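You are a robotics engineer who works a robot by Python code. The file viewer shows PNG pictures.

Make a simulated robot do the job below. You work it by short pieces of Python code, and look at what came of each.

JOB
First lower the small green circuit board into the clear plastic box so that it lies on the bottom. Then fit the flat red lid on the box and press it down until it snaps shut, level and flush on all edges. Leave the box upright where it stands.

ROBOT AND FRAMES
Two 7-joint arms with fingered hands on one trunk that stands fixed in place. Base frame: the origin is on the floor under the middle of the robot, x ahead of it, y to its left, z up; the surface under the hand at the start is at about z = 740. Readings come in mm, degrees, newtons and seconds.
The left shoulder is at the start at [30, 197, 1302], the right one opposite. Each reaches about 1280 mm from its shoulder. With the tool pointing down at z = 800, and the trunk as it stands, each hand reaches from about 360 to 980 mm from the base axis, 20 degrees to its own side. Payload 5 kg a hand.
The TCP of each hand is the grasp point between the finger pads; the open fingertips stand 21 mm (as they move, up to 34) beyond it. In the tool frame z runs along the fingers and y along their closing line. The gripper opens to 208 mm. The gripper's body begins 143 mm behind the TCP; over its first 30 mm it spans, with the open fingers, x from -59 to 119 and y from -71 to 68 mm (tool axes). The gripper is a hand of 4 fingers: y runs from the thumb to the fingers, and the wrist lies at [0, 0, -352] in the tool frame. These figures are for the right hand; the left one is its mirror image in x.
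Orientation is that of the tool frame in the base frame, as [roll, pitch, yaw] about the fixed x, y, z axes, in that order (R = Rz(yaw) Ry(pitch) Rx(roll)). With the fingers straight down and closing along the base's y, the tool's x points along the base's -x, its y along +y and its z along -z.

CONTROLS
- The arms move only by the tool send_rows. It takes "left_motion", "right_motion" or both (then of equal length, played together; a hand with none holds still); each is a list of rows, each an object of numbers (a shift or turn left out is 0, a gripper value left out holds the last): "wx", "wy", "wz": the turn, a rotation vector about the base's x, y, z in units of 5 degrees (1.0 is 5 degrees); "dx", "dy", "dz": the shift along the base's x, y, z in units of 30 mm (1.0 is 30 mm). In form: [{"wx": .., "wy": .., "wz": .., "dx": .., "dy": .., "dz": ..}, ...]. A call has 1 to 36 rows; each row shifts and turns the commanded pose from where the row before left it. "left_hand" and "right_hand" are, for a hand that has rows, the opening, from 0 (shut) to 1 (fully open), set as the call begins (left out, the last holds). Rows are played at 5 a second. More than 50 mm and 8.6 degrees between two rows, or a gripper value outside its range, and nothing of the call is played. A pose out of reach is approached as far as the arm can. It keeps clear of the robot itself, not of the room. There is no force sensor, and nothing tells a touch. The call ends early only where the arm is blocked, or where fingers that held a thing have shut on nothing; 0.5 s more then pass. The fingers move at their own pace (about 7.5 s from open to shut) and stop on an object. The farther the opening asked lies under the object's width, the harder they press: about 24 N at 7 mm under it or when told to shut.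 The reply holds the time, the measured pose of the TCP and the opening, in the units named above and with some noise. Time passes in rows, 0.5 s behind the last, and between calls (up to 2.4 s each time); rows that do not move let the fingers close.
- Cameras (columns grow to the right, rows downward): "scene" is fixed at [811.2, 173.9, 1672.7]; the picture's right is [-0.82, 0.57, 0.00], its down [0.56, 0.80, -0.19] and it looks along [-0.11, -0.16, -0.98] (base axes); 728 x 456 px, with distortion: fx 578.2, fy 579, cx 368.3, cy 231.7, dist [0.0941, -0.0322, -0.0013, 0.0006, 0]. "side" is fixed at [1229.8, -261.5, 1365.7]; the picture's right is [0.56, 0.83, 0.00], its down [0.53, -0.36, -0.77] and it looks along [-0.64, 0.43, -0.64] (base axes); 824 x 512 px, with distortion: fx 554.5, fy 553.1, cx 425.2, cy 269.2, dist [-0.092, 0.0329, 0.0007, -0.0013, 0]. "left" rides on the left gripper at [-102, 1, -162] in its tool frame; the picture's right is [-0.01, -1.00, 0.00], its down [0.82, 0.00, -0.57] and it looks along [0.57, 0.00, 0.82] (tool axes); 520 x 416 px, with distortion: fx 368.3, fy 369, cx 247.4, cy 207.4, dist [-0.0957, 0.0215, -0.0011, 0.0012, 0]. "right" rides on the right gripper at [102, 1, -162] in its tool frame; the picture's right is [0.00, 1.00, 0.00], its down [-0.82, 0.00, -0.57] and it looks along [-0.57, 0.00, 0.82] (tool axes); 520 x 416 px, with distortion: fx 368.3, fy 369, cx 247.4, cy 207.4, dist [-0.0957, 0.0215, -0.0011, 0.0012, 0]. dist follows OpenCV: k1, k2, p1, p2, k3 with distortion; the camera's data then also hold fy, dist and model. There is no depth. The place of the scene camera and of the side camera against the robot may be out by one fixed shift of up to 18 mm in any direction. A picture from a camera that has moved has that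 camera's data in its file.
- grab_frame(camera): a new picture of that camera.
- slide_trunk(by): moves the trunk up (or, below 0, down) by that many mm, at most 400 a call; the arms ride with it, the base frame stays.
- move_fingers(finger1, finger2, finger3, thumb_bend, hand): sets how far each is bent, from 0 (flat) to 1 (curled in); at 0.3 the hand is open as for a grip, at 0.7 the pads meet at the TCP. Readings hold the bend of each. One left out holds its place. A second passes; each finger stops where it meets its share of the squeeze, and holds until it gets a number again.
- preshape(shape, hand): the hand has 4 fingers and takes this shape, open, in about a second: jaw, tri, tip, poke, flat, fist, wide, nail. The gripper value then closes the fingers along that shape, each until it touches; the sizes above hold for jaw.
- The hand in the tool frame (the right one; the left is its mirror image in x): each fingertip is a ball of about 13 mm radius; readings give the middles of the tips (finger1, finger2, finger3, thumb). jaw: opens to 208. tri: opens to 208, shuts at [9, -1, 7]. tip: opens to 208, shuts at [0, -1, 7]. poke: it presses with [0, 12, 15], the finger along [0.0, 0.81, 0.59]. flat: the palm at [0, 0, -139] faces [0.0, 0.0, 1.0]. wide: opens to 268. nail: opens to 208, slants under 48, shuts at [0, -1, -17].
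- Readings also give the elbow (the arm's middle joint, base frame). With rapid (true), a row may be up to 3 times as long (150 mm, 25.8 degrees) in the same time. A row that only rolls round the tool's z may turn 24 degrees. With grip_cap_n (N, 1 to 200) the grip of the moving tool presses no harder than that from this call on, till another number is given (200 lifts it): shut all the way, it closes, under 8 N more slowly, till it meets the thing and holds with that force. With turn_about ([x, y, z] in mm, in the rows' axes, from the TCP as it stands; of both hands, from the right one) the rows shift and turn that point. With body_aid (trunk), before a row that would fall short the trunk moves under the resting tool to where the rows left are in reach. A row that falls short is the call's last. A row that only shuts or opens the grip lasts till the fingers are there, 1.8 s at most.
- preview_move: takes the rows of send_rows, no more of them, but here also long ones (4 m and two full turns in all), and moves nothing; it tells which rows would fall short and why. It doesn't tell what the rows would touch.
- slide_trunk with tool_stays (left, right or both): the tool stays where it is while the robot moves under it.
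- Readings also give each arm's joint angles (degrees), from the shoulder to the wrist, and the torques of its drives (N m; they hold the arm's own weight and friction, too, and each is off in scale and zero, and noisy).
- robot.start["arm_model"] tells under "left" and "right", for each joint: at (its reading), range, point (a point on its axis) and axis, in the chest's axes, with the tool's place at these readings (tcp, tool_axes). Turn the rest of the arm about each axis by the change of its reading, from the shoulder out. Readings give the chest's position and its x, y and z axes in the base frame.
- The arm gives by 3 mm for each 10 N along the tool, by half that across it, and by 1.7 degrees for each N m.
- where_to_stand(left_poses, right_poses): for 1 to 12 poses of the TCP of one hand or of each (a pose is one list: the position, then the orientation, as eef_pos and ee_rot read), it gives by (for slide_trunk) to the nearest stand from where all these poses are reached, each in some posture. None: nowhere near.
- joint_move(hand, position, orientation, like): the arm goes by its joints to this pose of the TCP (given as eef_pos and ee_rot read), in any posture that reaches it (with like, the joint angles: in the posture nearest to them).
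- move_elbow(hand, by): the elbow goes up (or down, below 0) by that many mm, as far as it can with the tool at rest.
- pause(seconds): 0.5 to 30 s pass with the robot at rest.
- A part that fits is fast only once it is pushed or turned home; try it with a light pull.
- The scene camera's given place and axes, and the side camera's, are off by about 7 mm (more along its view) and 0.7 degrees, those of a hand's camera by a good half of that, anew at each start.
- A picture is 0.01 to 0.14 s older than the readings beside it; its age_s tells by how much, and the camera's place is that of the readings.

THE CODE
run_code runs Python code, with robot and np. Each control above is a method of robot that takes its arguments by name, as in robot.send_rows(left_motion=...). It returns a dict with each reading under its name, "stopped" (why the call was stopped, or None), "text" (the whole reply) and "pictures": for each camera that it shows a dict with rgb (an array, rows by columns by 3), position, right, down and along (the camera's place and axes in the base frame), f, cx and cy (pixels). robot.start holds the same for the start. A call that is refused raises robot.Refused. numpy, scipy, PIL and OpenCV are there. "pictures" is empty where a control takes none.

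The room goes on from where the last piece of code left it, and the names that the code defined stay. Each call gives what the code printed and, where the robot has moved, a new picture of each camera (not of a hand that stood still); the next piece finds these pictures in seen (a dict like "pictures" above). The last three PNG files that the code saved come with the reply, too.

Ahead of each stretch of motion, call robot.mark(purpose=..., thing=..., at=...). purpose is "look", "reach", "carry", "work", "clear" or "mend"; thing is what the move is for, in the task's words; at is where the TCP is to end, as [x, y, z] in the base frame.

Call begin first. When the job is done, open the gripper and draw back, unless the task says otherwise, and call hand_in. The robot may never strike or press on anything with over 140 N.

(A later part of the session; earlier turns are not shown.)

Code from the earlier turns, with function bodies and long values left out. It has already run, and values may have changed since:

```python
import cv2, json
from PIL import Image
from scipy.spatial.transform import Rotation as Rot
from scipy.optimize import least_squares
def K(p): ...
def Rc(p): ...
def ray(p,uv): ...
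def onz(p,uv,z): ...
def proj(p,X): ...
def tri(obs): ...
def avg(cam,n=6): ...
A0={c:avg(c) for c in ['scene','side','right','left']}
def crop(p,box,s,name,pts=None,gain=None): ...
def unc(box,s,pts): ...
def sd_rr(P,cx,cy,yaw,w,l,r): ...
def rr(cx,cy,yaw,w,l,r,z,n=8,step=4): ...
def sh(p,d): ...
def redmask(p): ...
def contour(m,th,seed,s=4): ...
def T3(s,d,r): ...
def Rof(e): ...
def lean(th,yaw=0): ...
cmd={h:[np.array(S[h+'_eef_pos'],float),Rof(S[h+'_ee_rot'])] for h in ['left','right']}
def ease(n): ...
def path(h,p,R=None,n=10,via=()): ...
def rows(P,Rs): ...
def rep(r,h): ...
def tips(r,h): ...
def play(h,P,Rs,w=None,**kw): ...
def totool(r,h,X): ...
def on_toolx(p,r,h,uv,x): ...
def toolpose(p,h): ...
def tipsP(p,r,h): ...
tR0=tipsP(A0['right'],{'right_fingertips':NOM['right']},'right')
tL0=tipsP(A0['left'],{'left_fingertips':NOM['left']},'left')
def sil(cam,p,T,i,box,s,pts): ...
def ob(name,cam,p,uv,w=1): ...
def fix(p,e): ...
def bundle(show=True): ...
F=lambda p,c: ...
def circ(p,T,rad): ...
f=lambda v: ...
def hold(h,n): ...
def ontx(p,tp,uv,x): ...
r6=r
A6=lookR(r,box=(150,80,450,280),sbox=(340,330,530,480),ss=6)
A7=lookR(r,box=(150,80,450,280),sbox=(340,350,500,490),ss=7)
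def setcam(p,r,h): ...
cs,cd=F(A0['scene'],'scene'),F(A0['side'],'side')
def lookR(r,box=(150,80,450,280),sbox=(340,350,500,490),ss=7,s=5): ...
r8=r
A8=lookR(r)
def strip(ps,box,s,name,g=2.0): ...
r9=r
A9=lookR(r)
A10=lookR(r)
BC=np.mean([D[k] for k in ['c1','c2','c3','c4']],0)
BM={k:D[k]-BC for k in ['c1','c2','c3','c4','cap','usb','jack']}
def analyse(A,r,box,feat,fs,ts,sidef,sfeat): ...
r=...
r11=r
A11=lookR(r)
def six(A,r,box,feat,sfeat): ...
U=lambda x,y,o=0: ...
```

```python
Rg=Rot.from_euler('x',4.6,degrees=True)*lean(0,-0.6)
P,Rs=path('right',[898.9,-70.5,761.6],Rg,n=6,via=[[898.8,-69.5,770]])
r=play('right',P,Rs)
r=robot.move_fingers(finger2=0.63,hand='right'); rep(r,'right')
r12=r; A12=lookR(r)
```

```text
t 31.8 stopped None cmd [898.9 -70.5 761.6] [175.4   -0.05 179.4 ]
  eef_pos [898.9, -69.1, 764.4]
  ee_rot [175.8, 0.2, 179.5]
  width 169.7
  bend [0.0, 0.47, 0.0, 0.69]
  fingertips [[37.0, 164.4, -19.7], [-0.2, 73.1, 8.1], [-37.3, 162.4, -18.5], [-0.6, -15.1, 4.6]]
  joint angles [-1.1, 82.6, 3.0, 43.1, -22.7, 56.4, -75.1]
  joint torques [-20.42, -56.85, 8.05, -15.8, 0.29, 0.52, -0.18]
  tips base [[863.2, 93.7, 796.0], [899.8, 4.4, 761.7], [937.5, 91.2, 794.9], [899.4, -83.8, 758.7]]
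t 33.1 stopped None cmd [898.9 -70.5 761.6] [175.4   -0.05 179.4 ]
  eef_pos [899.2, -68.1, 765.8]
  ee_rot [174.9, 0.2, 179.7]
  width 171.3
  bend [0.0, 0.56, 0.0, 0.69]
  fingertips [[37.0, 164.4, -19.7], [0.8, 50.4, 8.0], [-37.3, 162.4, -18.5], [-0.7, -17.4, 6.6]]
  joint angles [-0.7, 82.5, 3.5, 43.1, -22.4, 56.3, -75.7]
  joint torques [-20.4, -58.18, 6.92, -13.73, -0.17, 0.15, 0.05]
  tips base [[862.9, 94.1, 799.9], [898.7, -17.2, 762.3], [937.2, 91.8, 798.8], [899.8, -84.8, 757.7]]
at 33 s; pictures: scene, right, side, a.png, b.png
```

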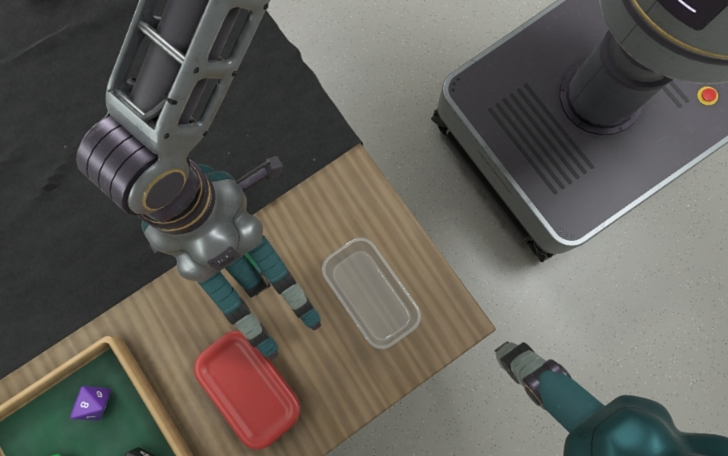

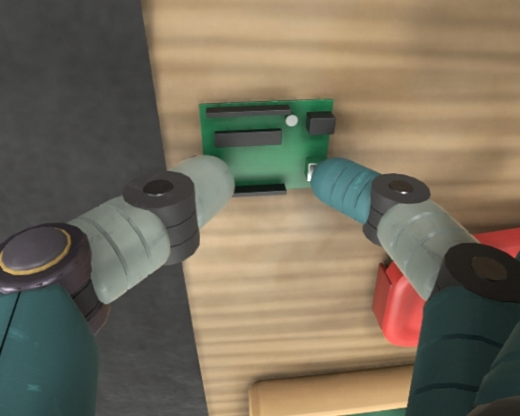

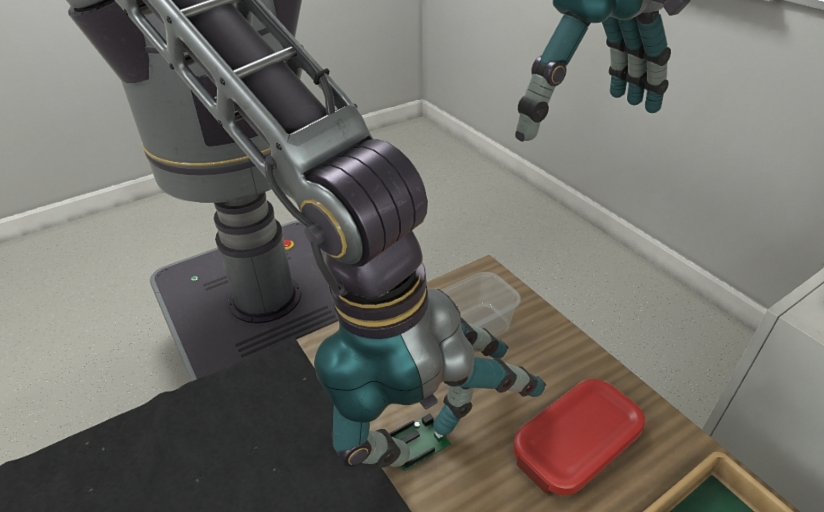

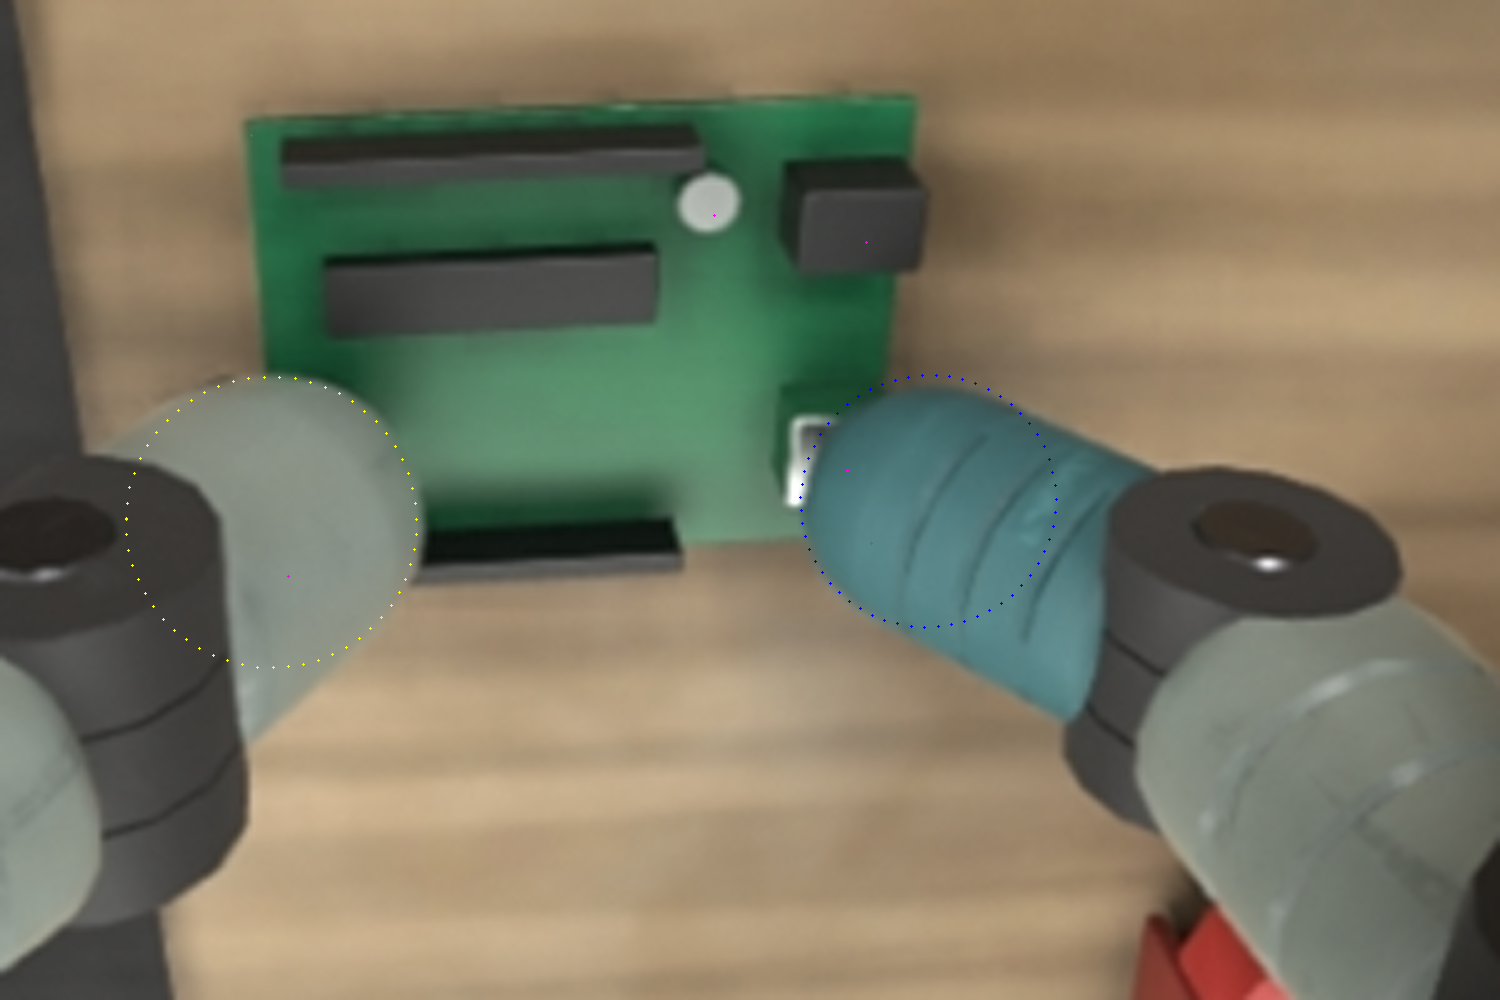

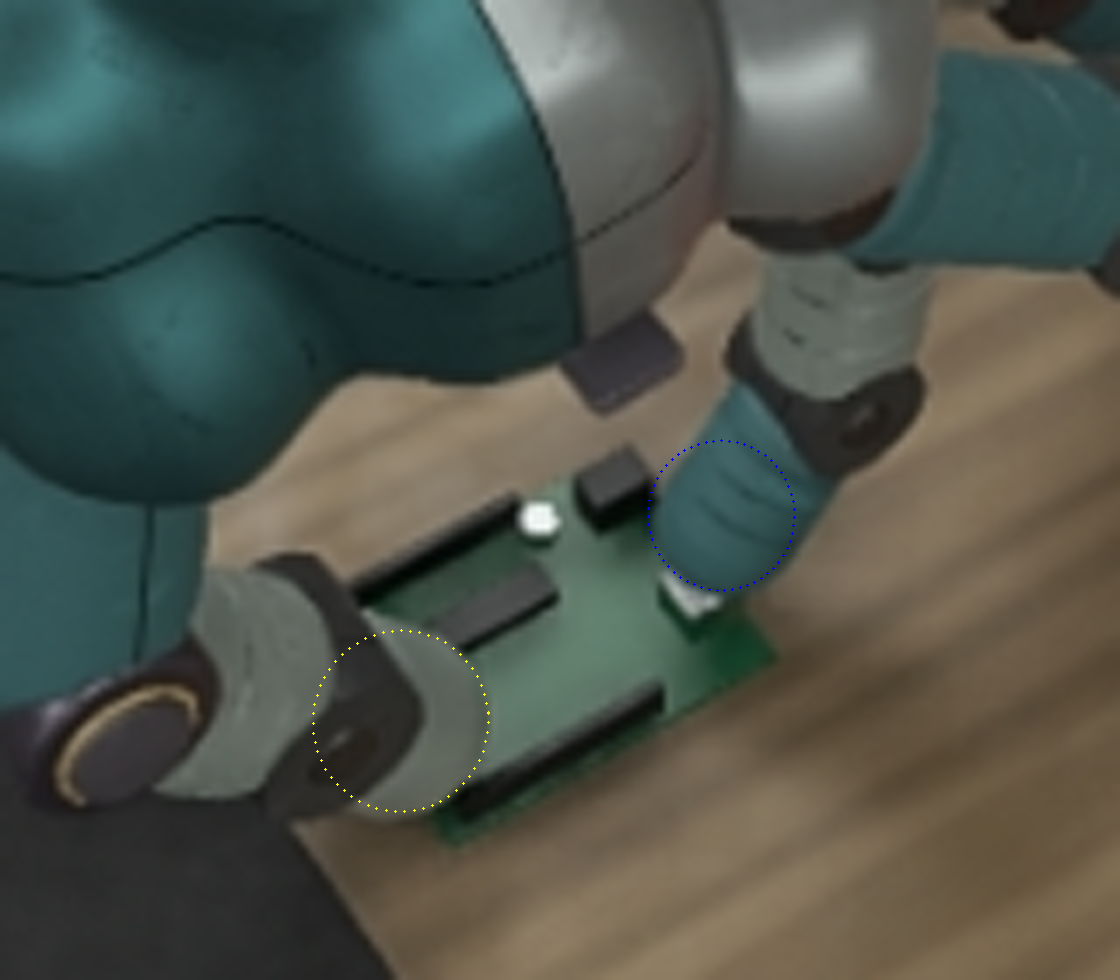

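```python
analyse(A12,r12,(150,80),dict(c1=(245,119),c4=(918,95),cap=(709,202),jack=(862,230)),[(803,515),(935,390),(843,424)],[(426,520),(292,375),(388,419)],0,0)
strip([A9['right'],A11['right'],A12['right']],(180,140,220,180),12,'c.png',1.6)
strip([A10['right'],A12['right']],(295,135,365,205),10,'b.png',1.5)
strip([A10['side'],A12['side']],(420,400,475,455),13,'a.png',1.6)
```

```text
board [889.5  -50.71 740.63  -0.47] res 0.21448076422745999 TCP above board [  9.7  -17.39  25.17]
  finger tool [50.38  6.62] rel board [ 9.97 33.38 23.06] [-0.01 -0.02  0.02]
  thumb tool [-16.15   6.12] rel board [  9.64 -32.94  17.64] [-0.07 -0.08  0.1 ]
at 33 s; pictures: c.png, b.png, a.png
```

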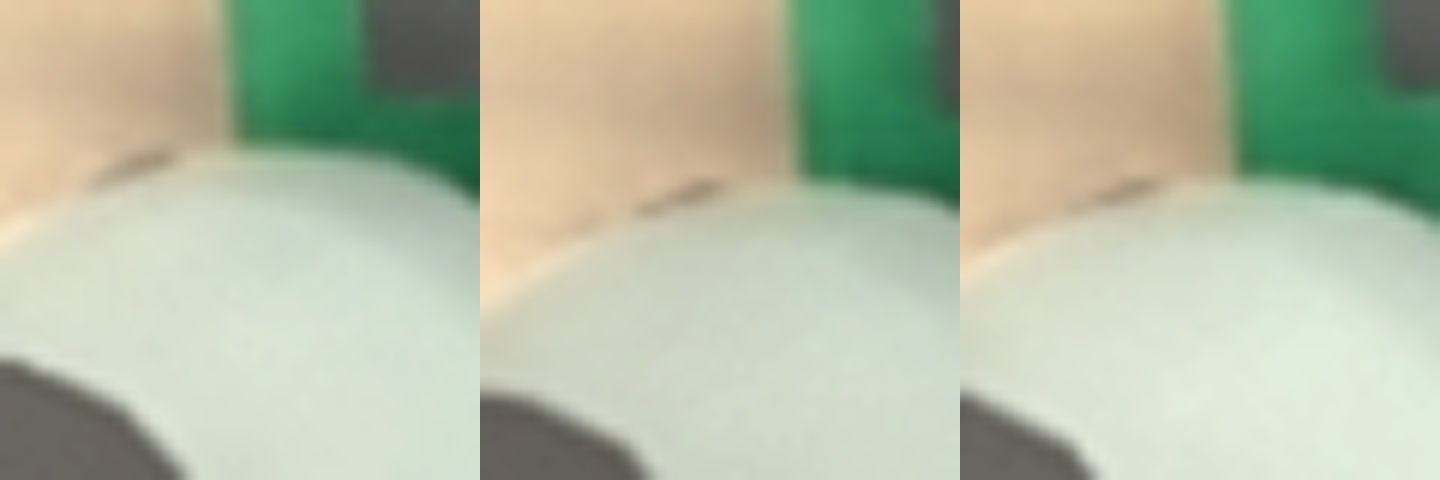

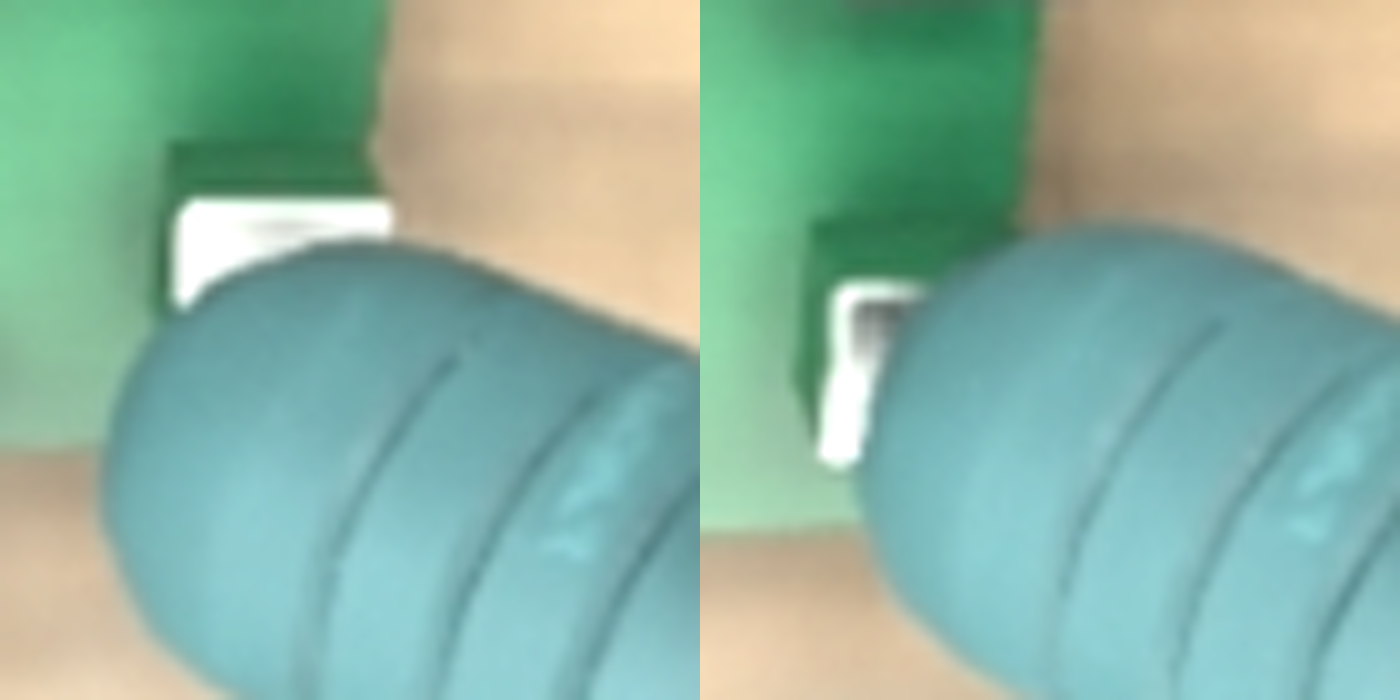

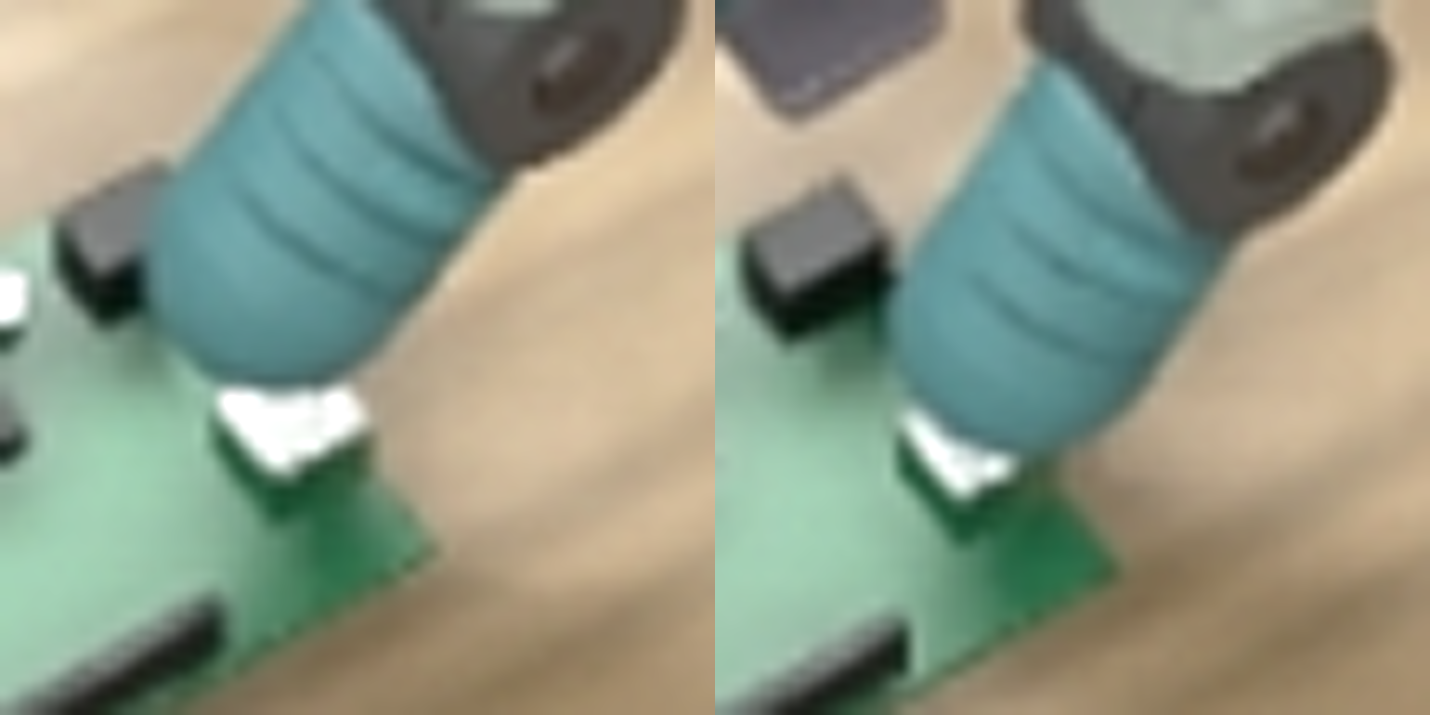

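```python
Rg=Rot.from_euler('x',4.9,degrees=True)*lean(0,-0.6)
P,Rs=path('right',cmd['right'][0]+[0,0.8,2.3],Rg,n=2); P+= [P[-1]]*3; Rs+=[Rs[-1]]*3
r=play('right',P,Rs)
r13=r; A13=lookR(r)
```

```text
t 34.7 stopped None cmd [898.9 -69.7 763.9] [175.1   -0.05 179.4 ]
  eef_pos [900.3, -69.1, 768.8]
  ee_rot [175.5, 0.0, 179.7]
  width 172.0
  bend [0.0, 0.57, 0.0, 0.7]
  fingertips [[37.0, 164.4, -19.7], [-0.5, 46.8, 8.8], [-37.3, 162.4, -18.5], [0.4, -17.2, 7.6]]
  joint angles [-0.9, 82.5, 3.3, 42.9, -22.5, 56.9, -75.5]
  joint torques [-19.88, -56.59, 10.0, -13.45, 0.49, 0.16, 0.03]
  tips base [[864.2, 93.4, 801.3], [901.0, -21.8, 763.7], [938.4, 91.2, 800.0], [899.8, -85.6, 759.9]]
at 35 s; pictures: scene, side, a.png, b.png
```

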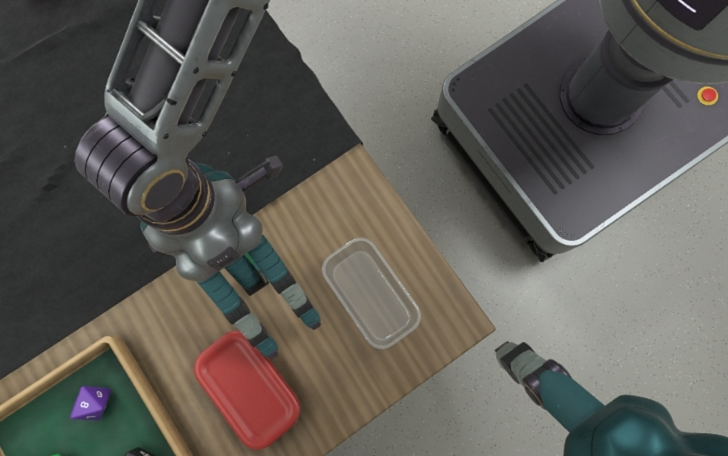

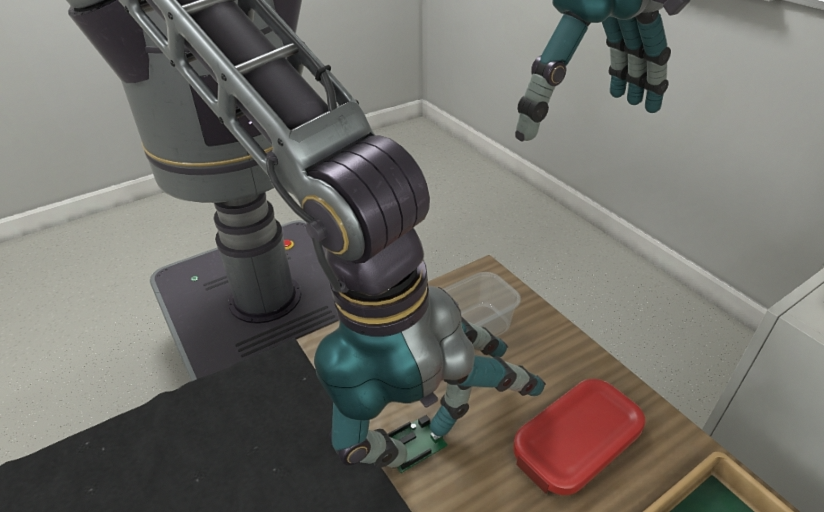

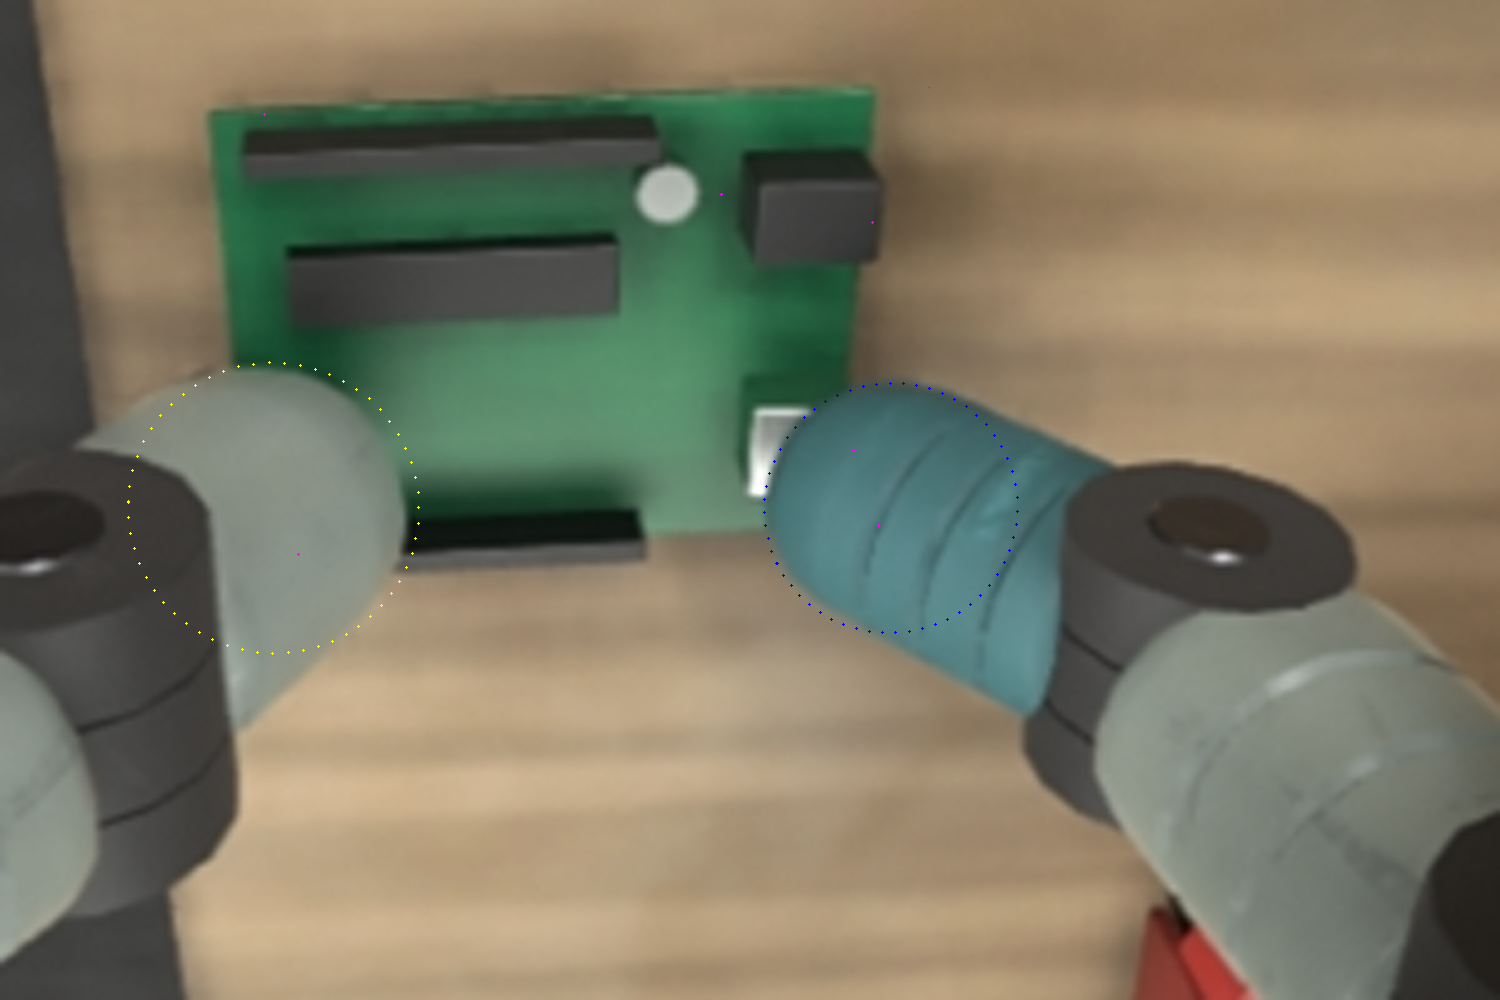

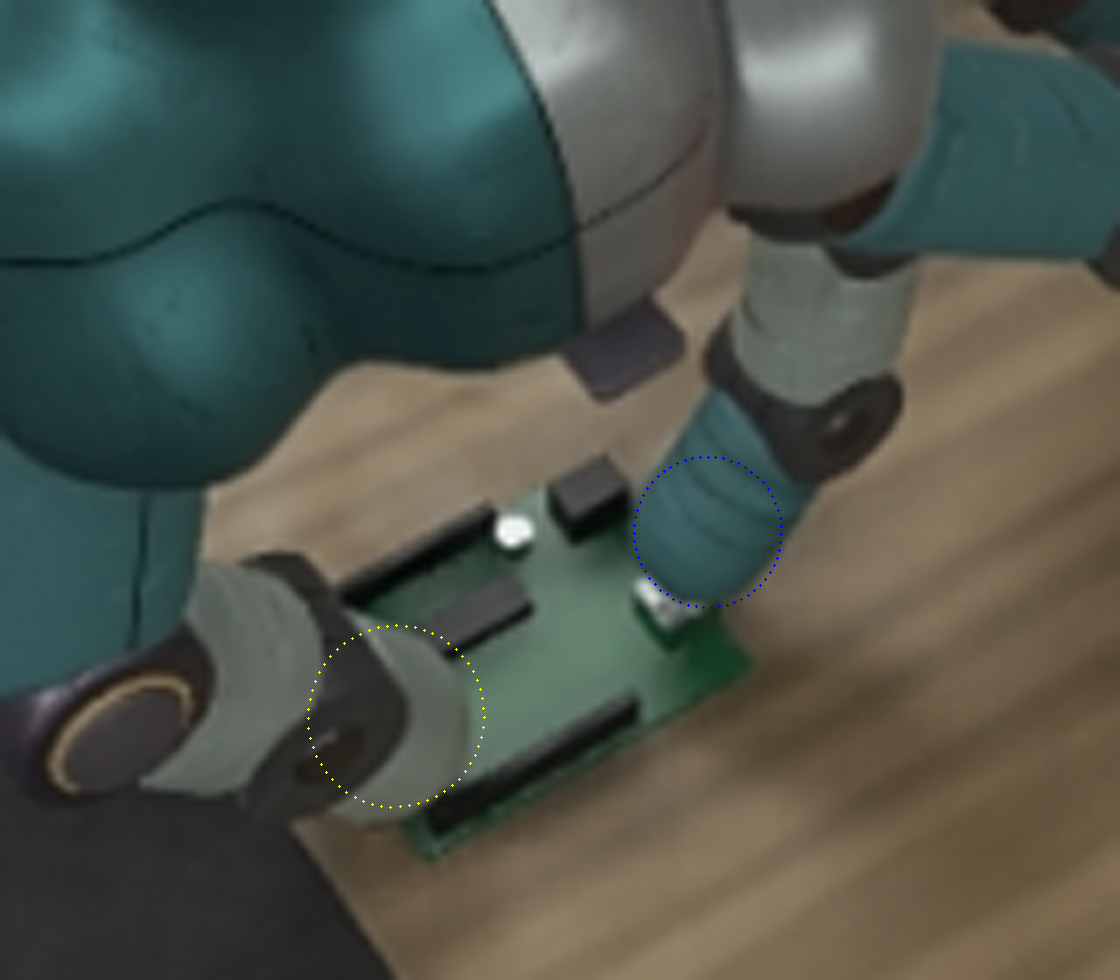

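```python
analyse(A13,r13,(150,80),dict(c1=(207,112),c4=(876,88),cap=(667,194),jack=(819,222)),[(768,508),(897,384),(807,418)],[(407,513),(272,368),(369,412)],0,0)
robot.mark(purpose='carry',thing='small green circuit board',at=[780,95,769])
P,Rs=path('right',cmd['right'][0]+[0,0,15],n=5)
r=play('right',P,Rs)
r14=r; A14=lookR(r)
```

```text
board [890.41 -55.84 741.31  -0.3 ] res 0.2109620039032194 TCP above board [  9.89 -13.26  27.49]
  finger tool [46.88  7.96] rel board [10.13 34.1  23.23] [-0.03 -0.03  0.04]
  thumb tool [-18.19   7.68] rel board [  9.79 -30.79  18.41] [-0.06 -0.07  0.09]
t 36.1 stopped None cmd [898.9 -69.7 778.9] [175.1   -0.05 179.4 ]
  eef_pos [899.3, -69.3, 778.1]
  ee_rot [175.2, -0.2, 179.6]
  width 169.1
  bend [0.0, 0.6, 0.0, 0.7]
  fingertips [[37.0, 164.4, -19.7], [-0.1, 39.3, 6.7], [-37.3, 162.4, -18.5], [-0.2, -14.9, 4.8]]
  joint angles [-1.0, 81.3, 3.4, 44.2, -22.4, 56.9, -75.4]
  joint torques [-23.41, -65.67, 10.32, -16.31, 0.3, 0.35, 0.09]
  tips base [[863.5, 93.1, 811.6], [899.7, -29.6, 774.7], [937.8, 90.7, 810.0], [899.4, -83.7, 772.1]]
at 36 s; pictures: scene, right, side, a.png, b.png
```

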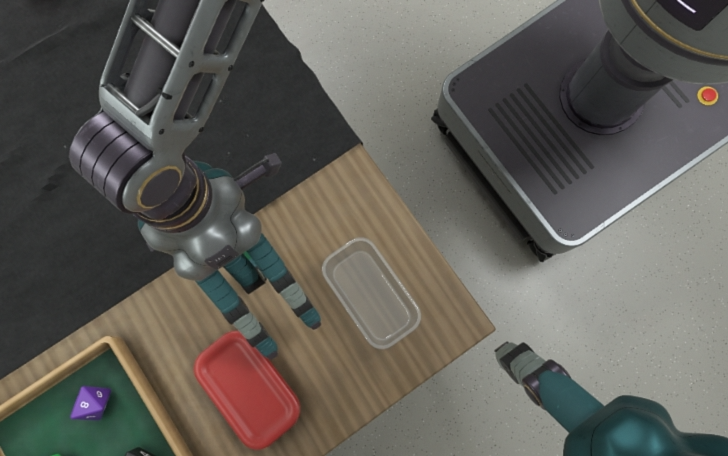

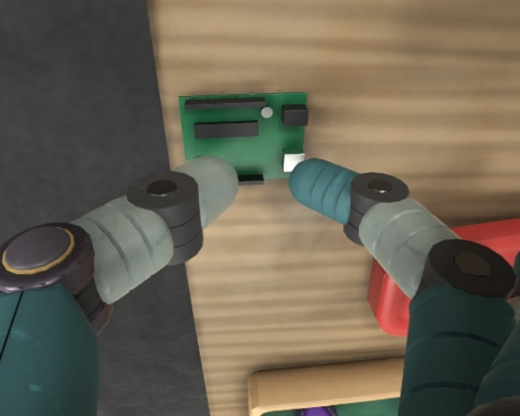

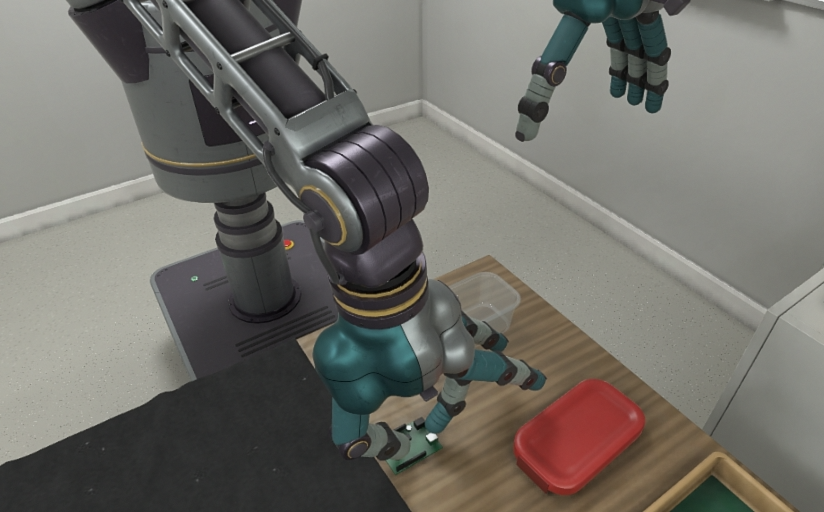

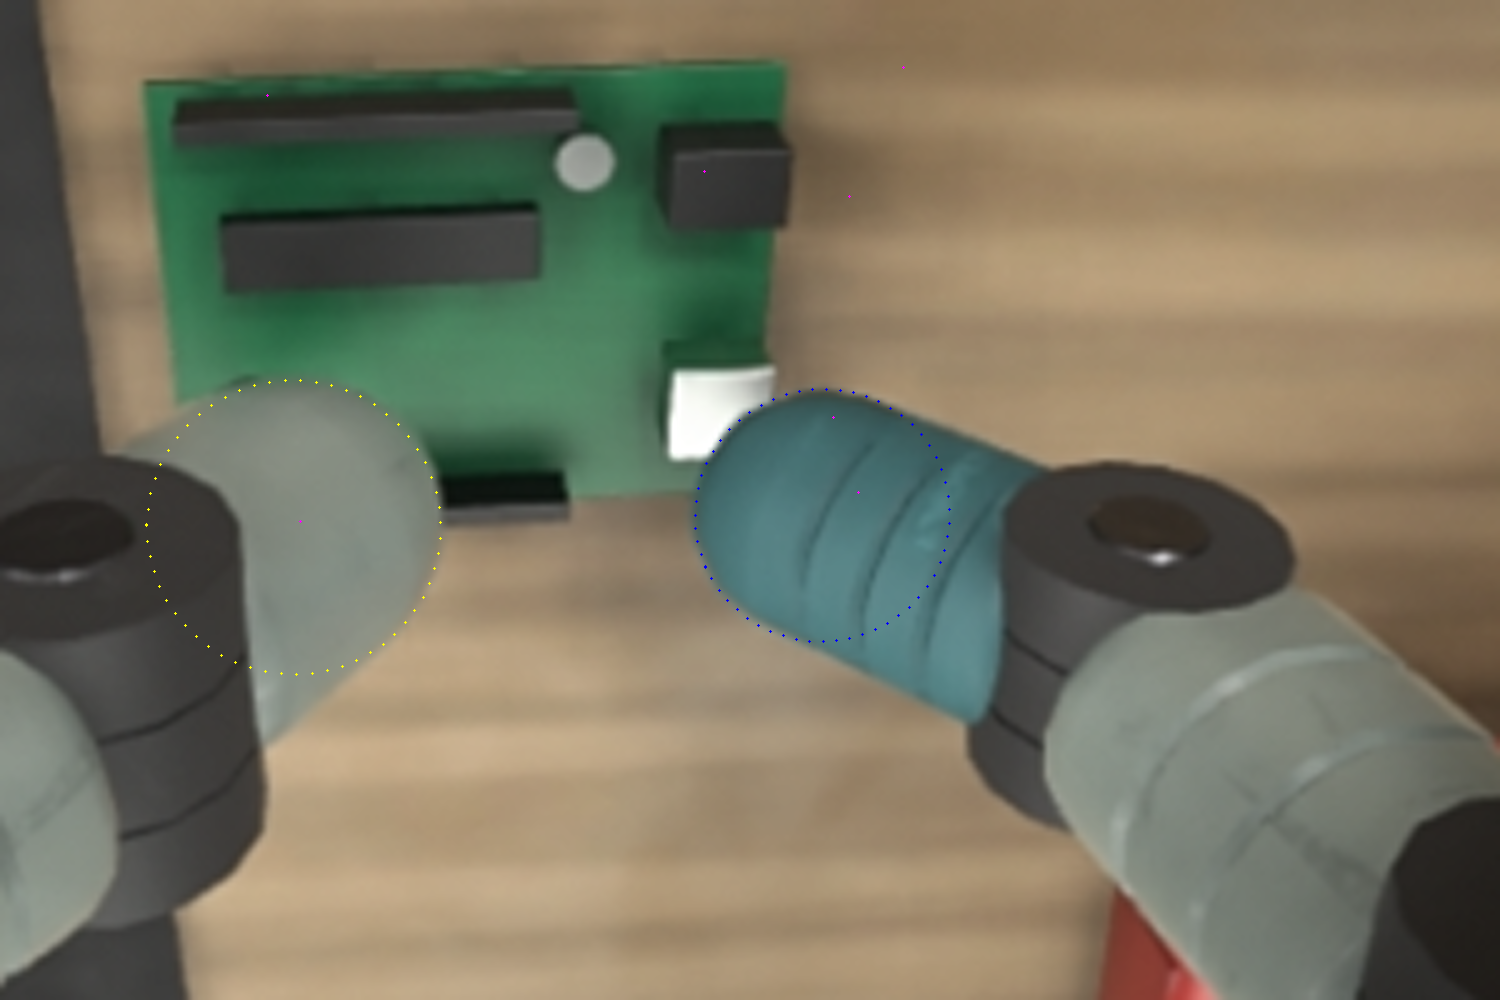

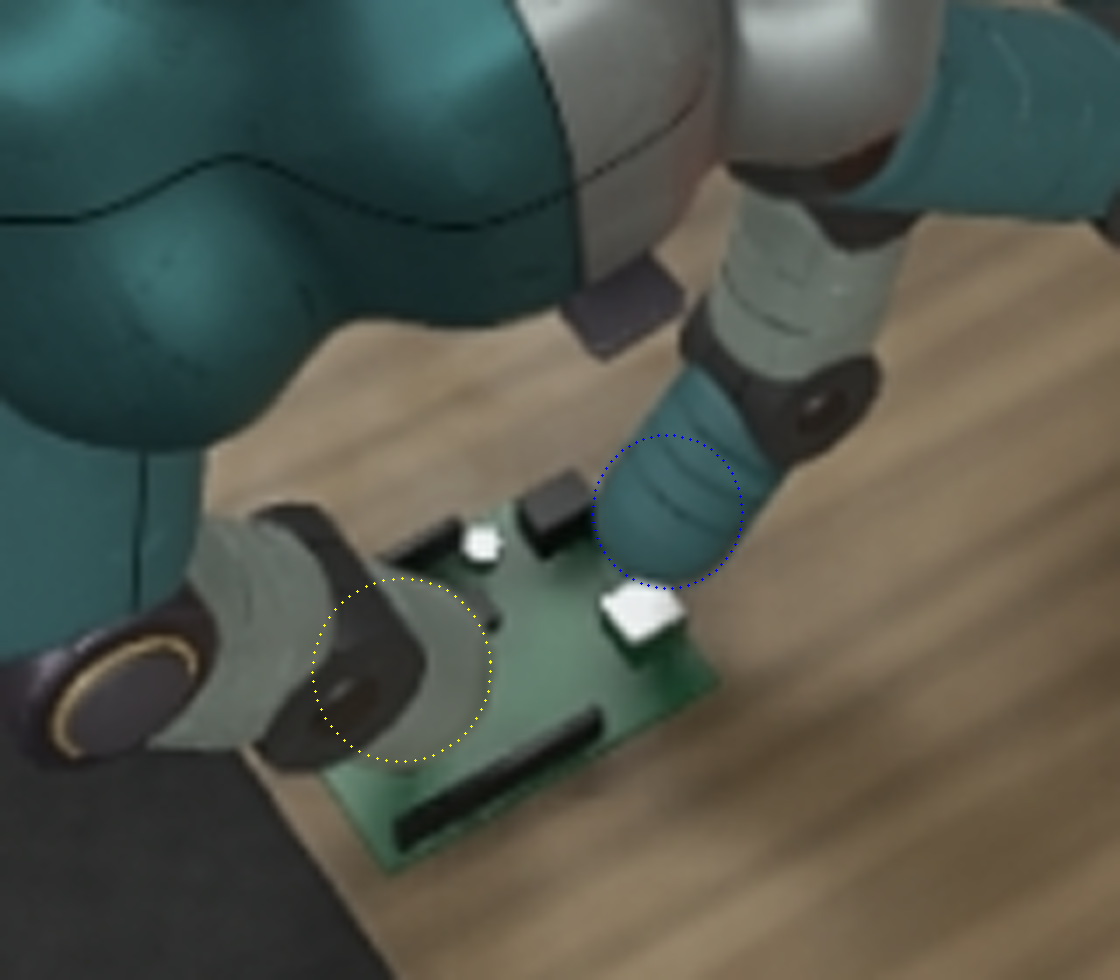

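```python
strip([A0['side']],(508,115,548,150),24,'a.png',1.3)
strip([A0['scene']],(487,335,527,370),24,'b.png',1.3)
im=np.hstack([cv2.resize(A0['side']['rgb'][185:220,320:355],None,fx=20,fy=20,interpolation=cv2.INTER_CUBIC),cv2.resize(np.clip(A0['scene']['rgb'][130:165,298:333]*1.8,0,255).astype(np.uint8),None,fx=20,fy=20,interpolation=cv2.INTER_CUBIC)])
Image.fromarray(im).save('c.png')
print(proj(cd,tL0[3]),proj(cs,tL0[3]),proj(cd,tR0[2]),proj(cs,tR0[2]))
```

```text
[[528.05 130.17]] [[510.77 355.76]] [[336.44 202.68]] [[315.45 144.4 ]]
at 36 s; pictures: a.png, b.png, c.png
```

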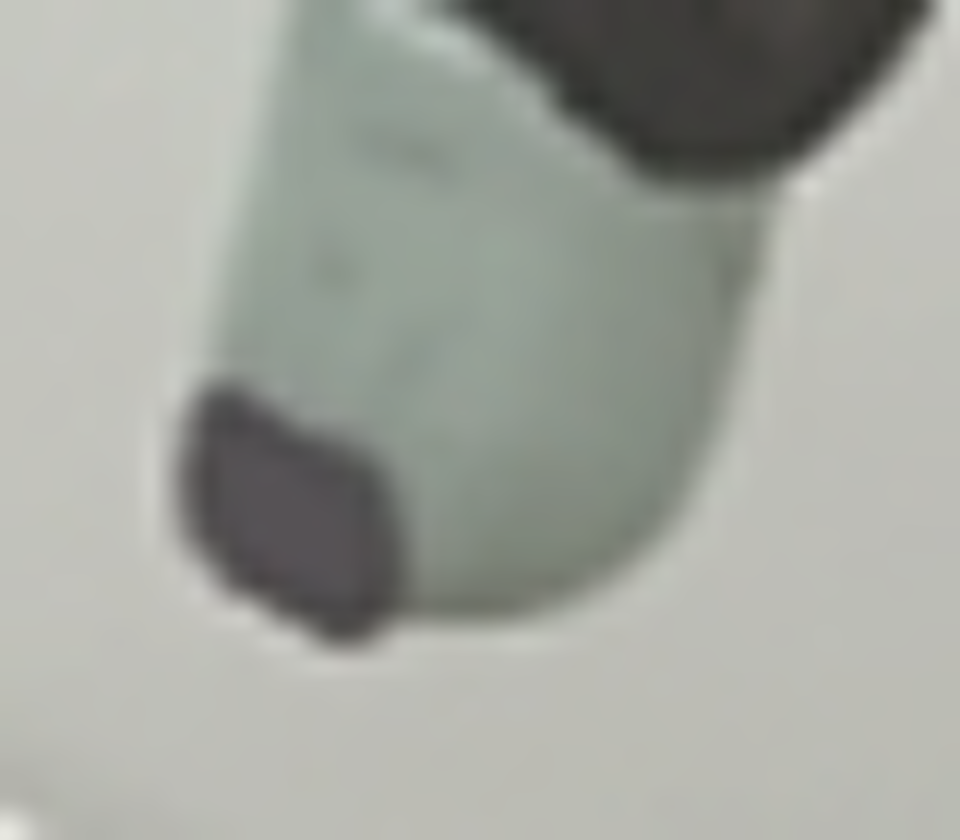

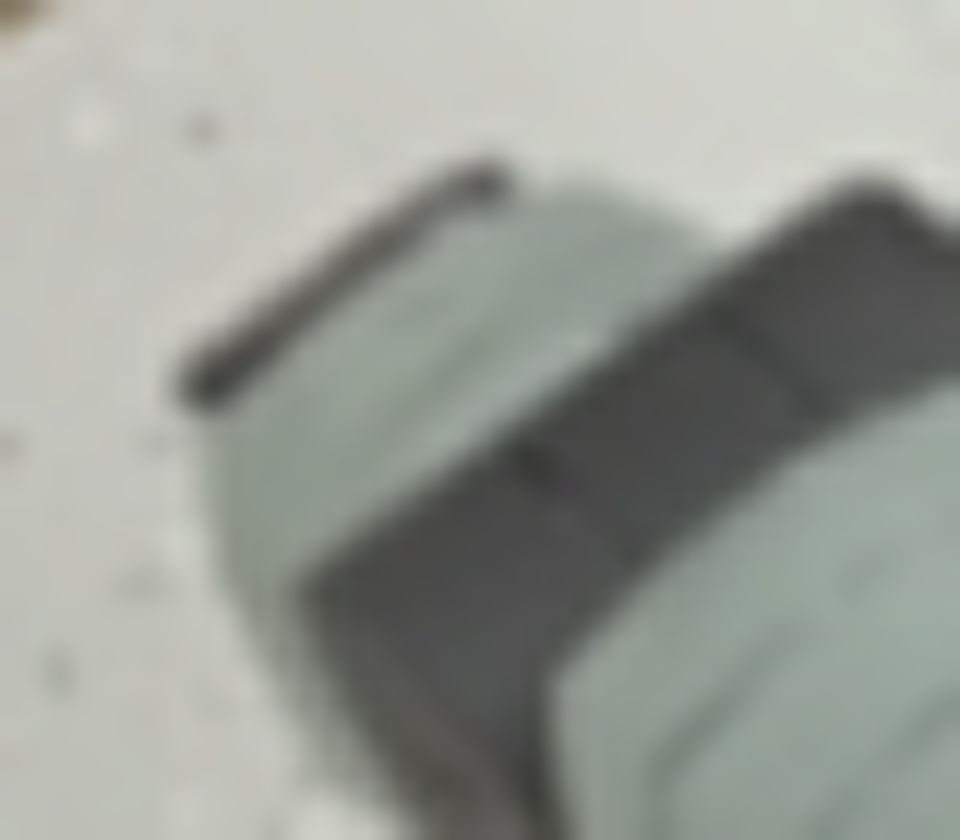

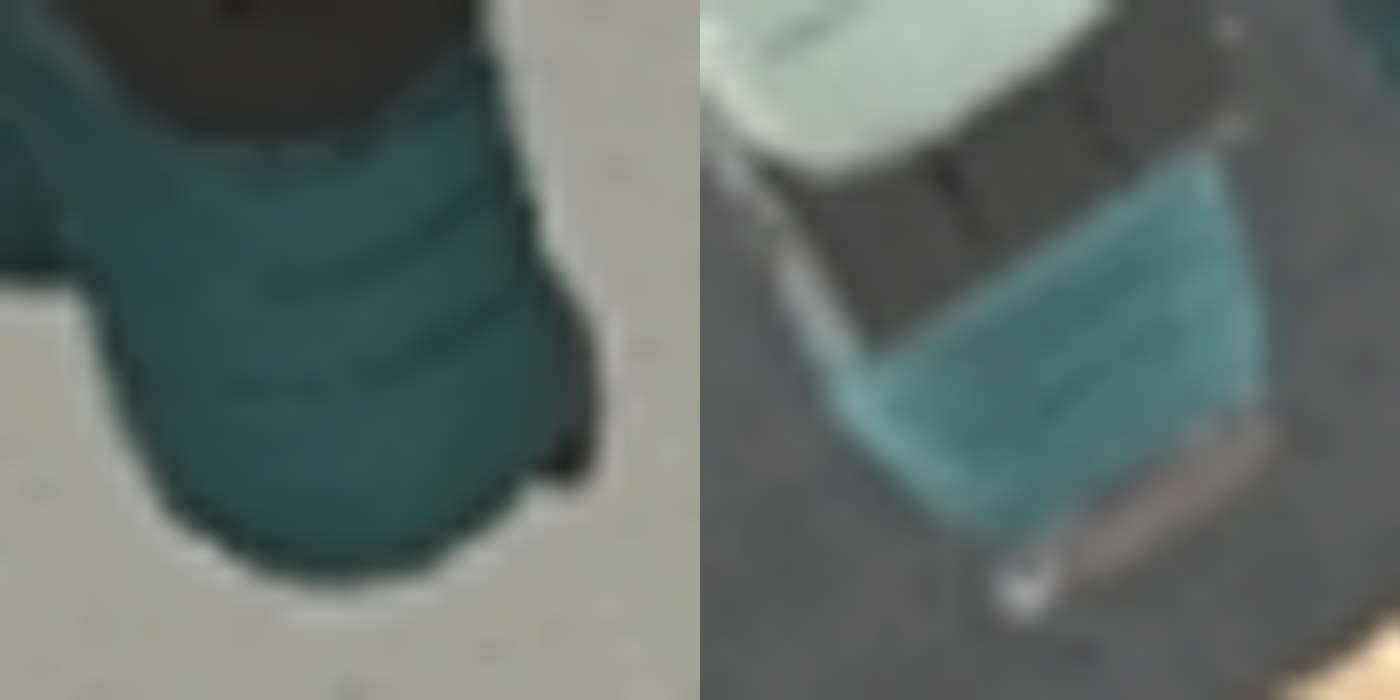

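```python
def al(p,T,uvc):
    d=ray(p,uvc)[0]; w=T-p['position']; return sh(p,w-d*(w@d))
# left thumb, cameras re-centred on the ball
pd_=al(cd,tL0[3],unc((508,115),24,(464,372)))
for n,a,b in [('near low',(352,648),(195,385)),('far low',(188,545),(495,172)),('near up',(385,470),(195,385)),('far up',(210,385),(495,172))]:
    X,e=tri([(pd_,unc((508,115),24,a)),(cs,unc((487,335),24,b))]); print(n,X-tL0[3],e)
def onx(p,uv,x):
    d=ray(p,uv); return p['position']+d*((x-p['position'][0])/d[:,:1])
pr=al(cd,tR0[3],unc((75,215),12,(403,515)))
print('R thumb',onx(pr,unc((75,215),12,[(292,725)]),tR0[3][0]+9)-tR0[3], onx(pr,unc((75,215),12,[(203,545)]),tR0[3][0]-9)-tR0[3])
pf=al(cd,tR0[2],unc((320,185),20,(340,372)))
print('finger',onx(pf,unc((320,185),20,[(572,485),(590,340)]),tR0[2][0]+7.8)-tR0[2])
for A,r_,uv,c in [(A6,r6,(240,182),(-14.5,5.7))]:
    p=F(A['right'],'right'); print('hand cam nail corner',ontx(p,(np.array(r_['right_eef_pos']),Rof(r_['right_ee_rot'])),unc((180,140),12,uv),9)-c)
```

```text
near low [  8.66 -13.81 -10.9 ] [array([0.7, 0.1]), array([ 0.1, -0.9])]
far low [ -8.38 -12.92 -11.42] [array([0.1, 0. ]), array([ 0. , -0.1])]
near up [ 10.93 -15.3    2.06] [array([0.6, 0.1]), array([ 0.1, -0.7])]
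far up [ -6.2  -14.48   0.41] [array([0.1, 0. ]), array([ 0. , -0.2])]
R thumb [[  9.   -13.81  -9.96]] [[ -9.   -15.41  -2.25]]
finger [[ 7.8   9.74 -6.89]
 [ 7.8  11.76  2.  ]]
hand cam nail corner [[-6.04 15.08]]
at 36 s; pictures: none, as the robot has not moved
```

```python
robot.mark(purpose='mend',thing='small green circuit board',at=[899,-90,750])
r=robot.move_fingers(finger2=0.40,thumb_bend=0.78,hand='right'); rep(r,'right')
r15=r; A15=lookR(r,box=(0,60,520,330),s=3,sbox=(320,340,510,490),ss=6)
```

```text
t 37.3 stopped None cmd [898.9 -69.7 778.9] [175.1   -0.05 179.4 ]
  eef_pos [899.2, -69.3, 777.9]
  ee_rot [175.2, -0.3, 179.6]
  width 148.3
  bend [0.0, 0.43, 0.0, 0.78]
  fingertips [[37.0, 164.4, -19.7], [-0.3, 80.1, 9.6], [-37.3, 162.4, -18.5], [0.7, 4.6, -5.5]]
  joint angles [-1.0, 81.3, 3.4, 44.1, -22.4, 56.9, -75.4]
  joint torques [-20.99, -66.71, 8.1, -17.5, 0.49, 0.2, 0.03]
  tips base [[863.5, 93.1, 811.5], [900.0, 11.3, 775.0], [937.8, 90.7, 809.7], [898.6, -65.2, 783.8]]
at 37 s; pictures: scene, right, side, a.png, b.png
```

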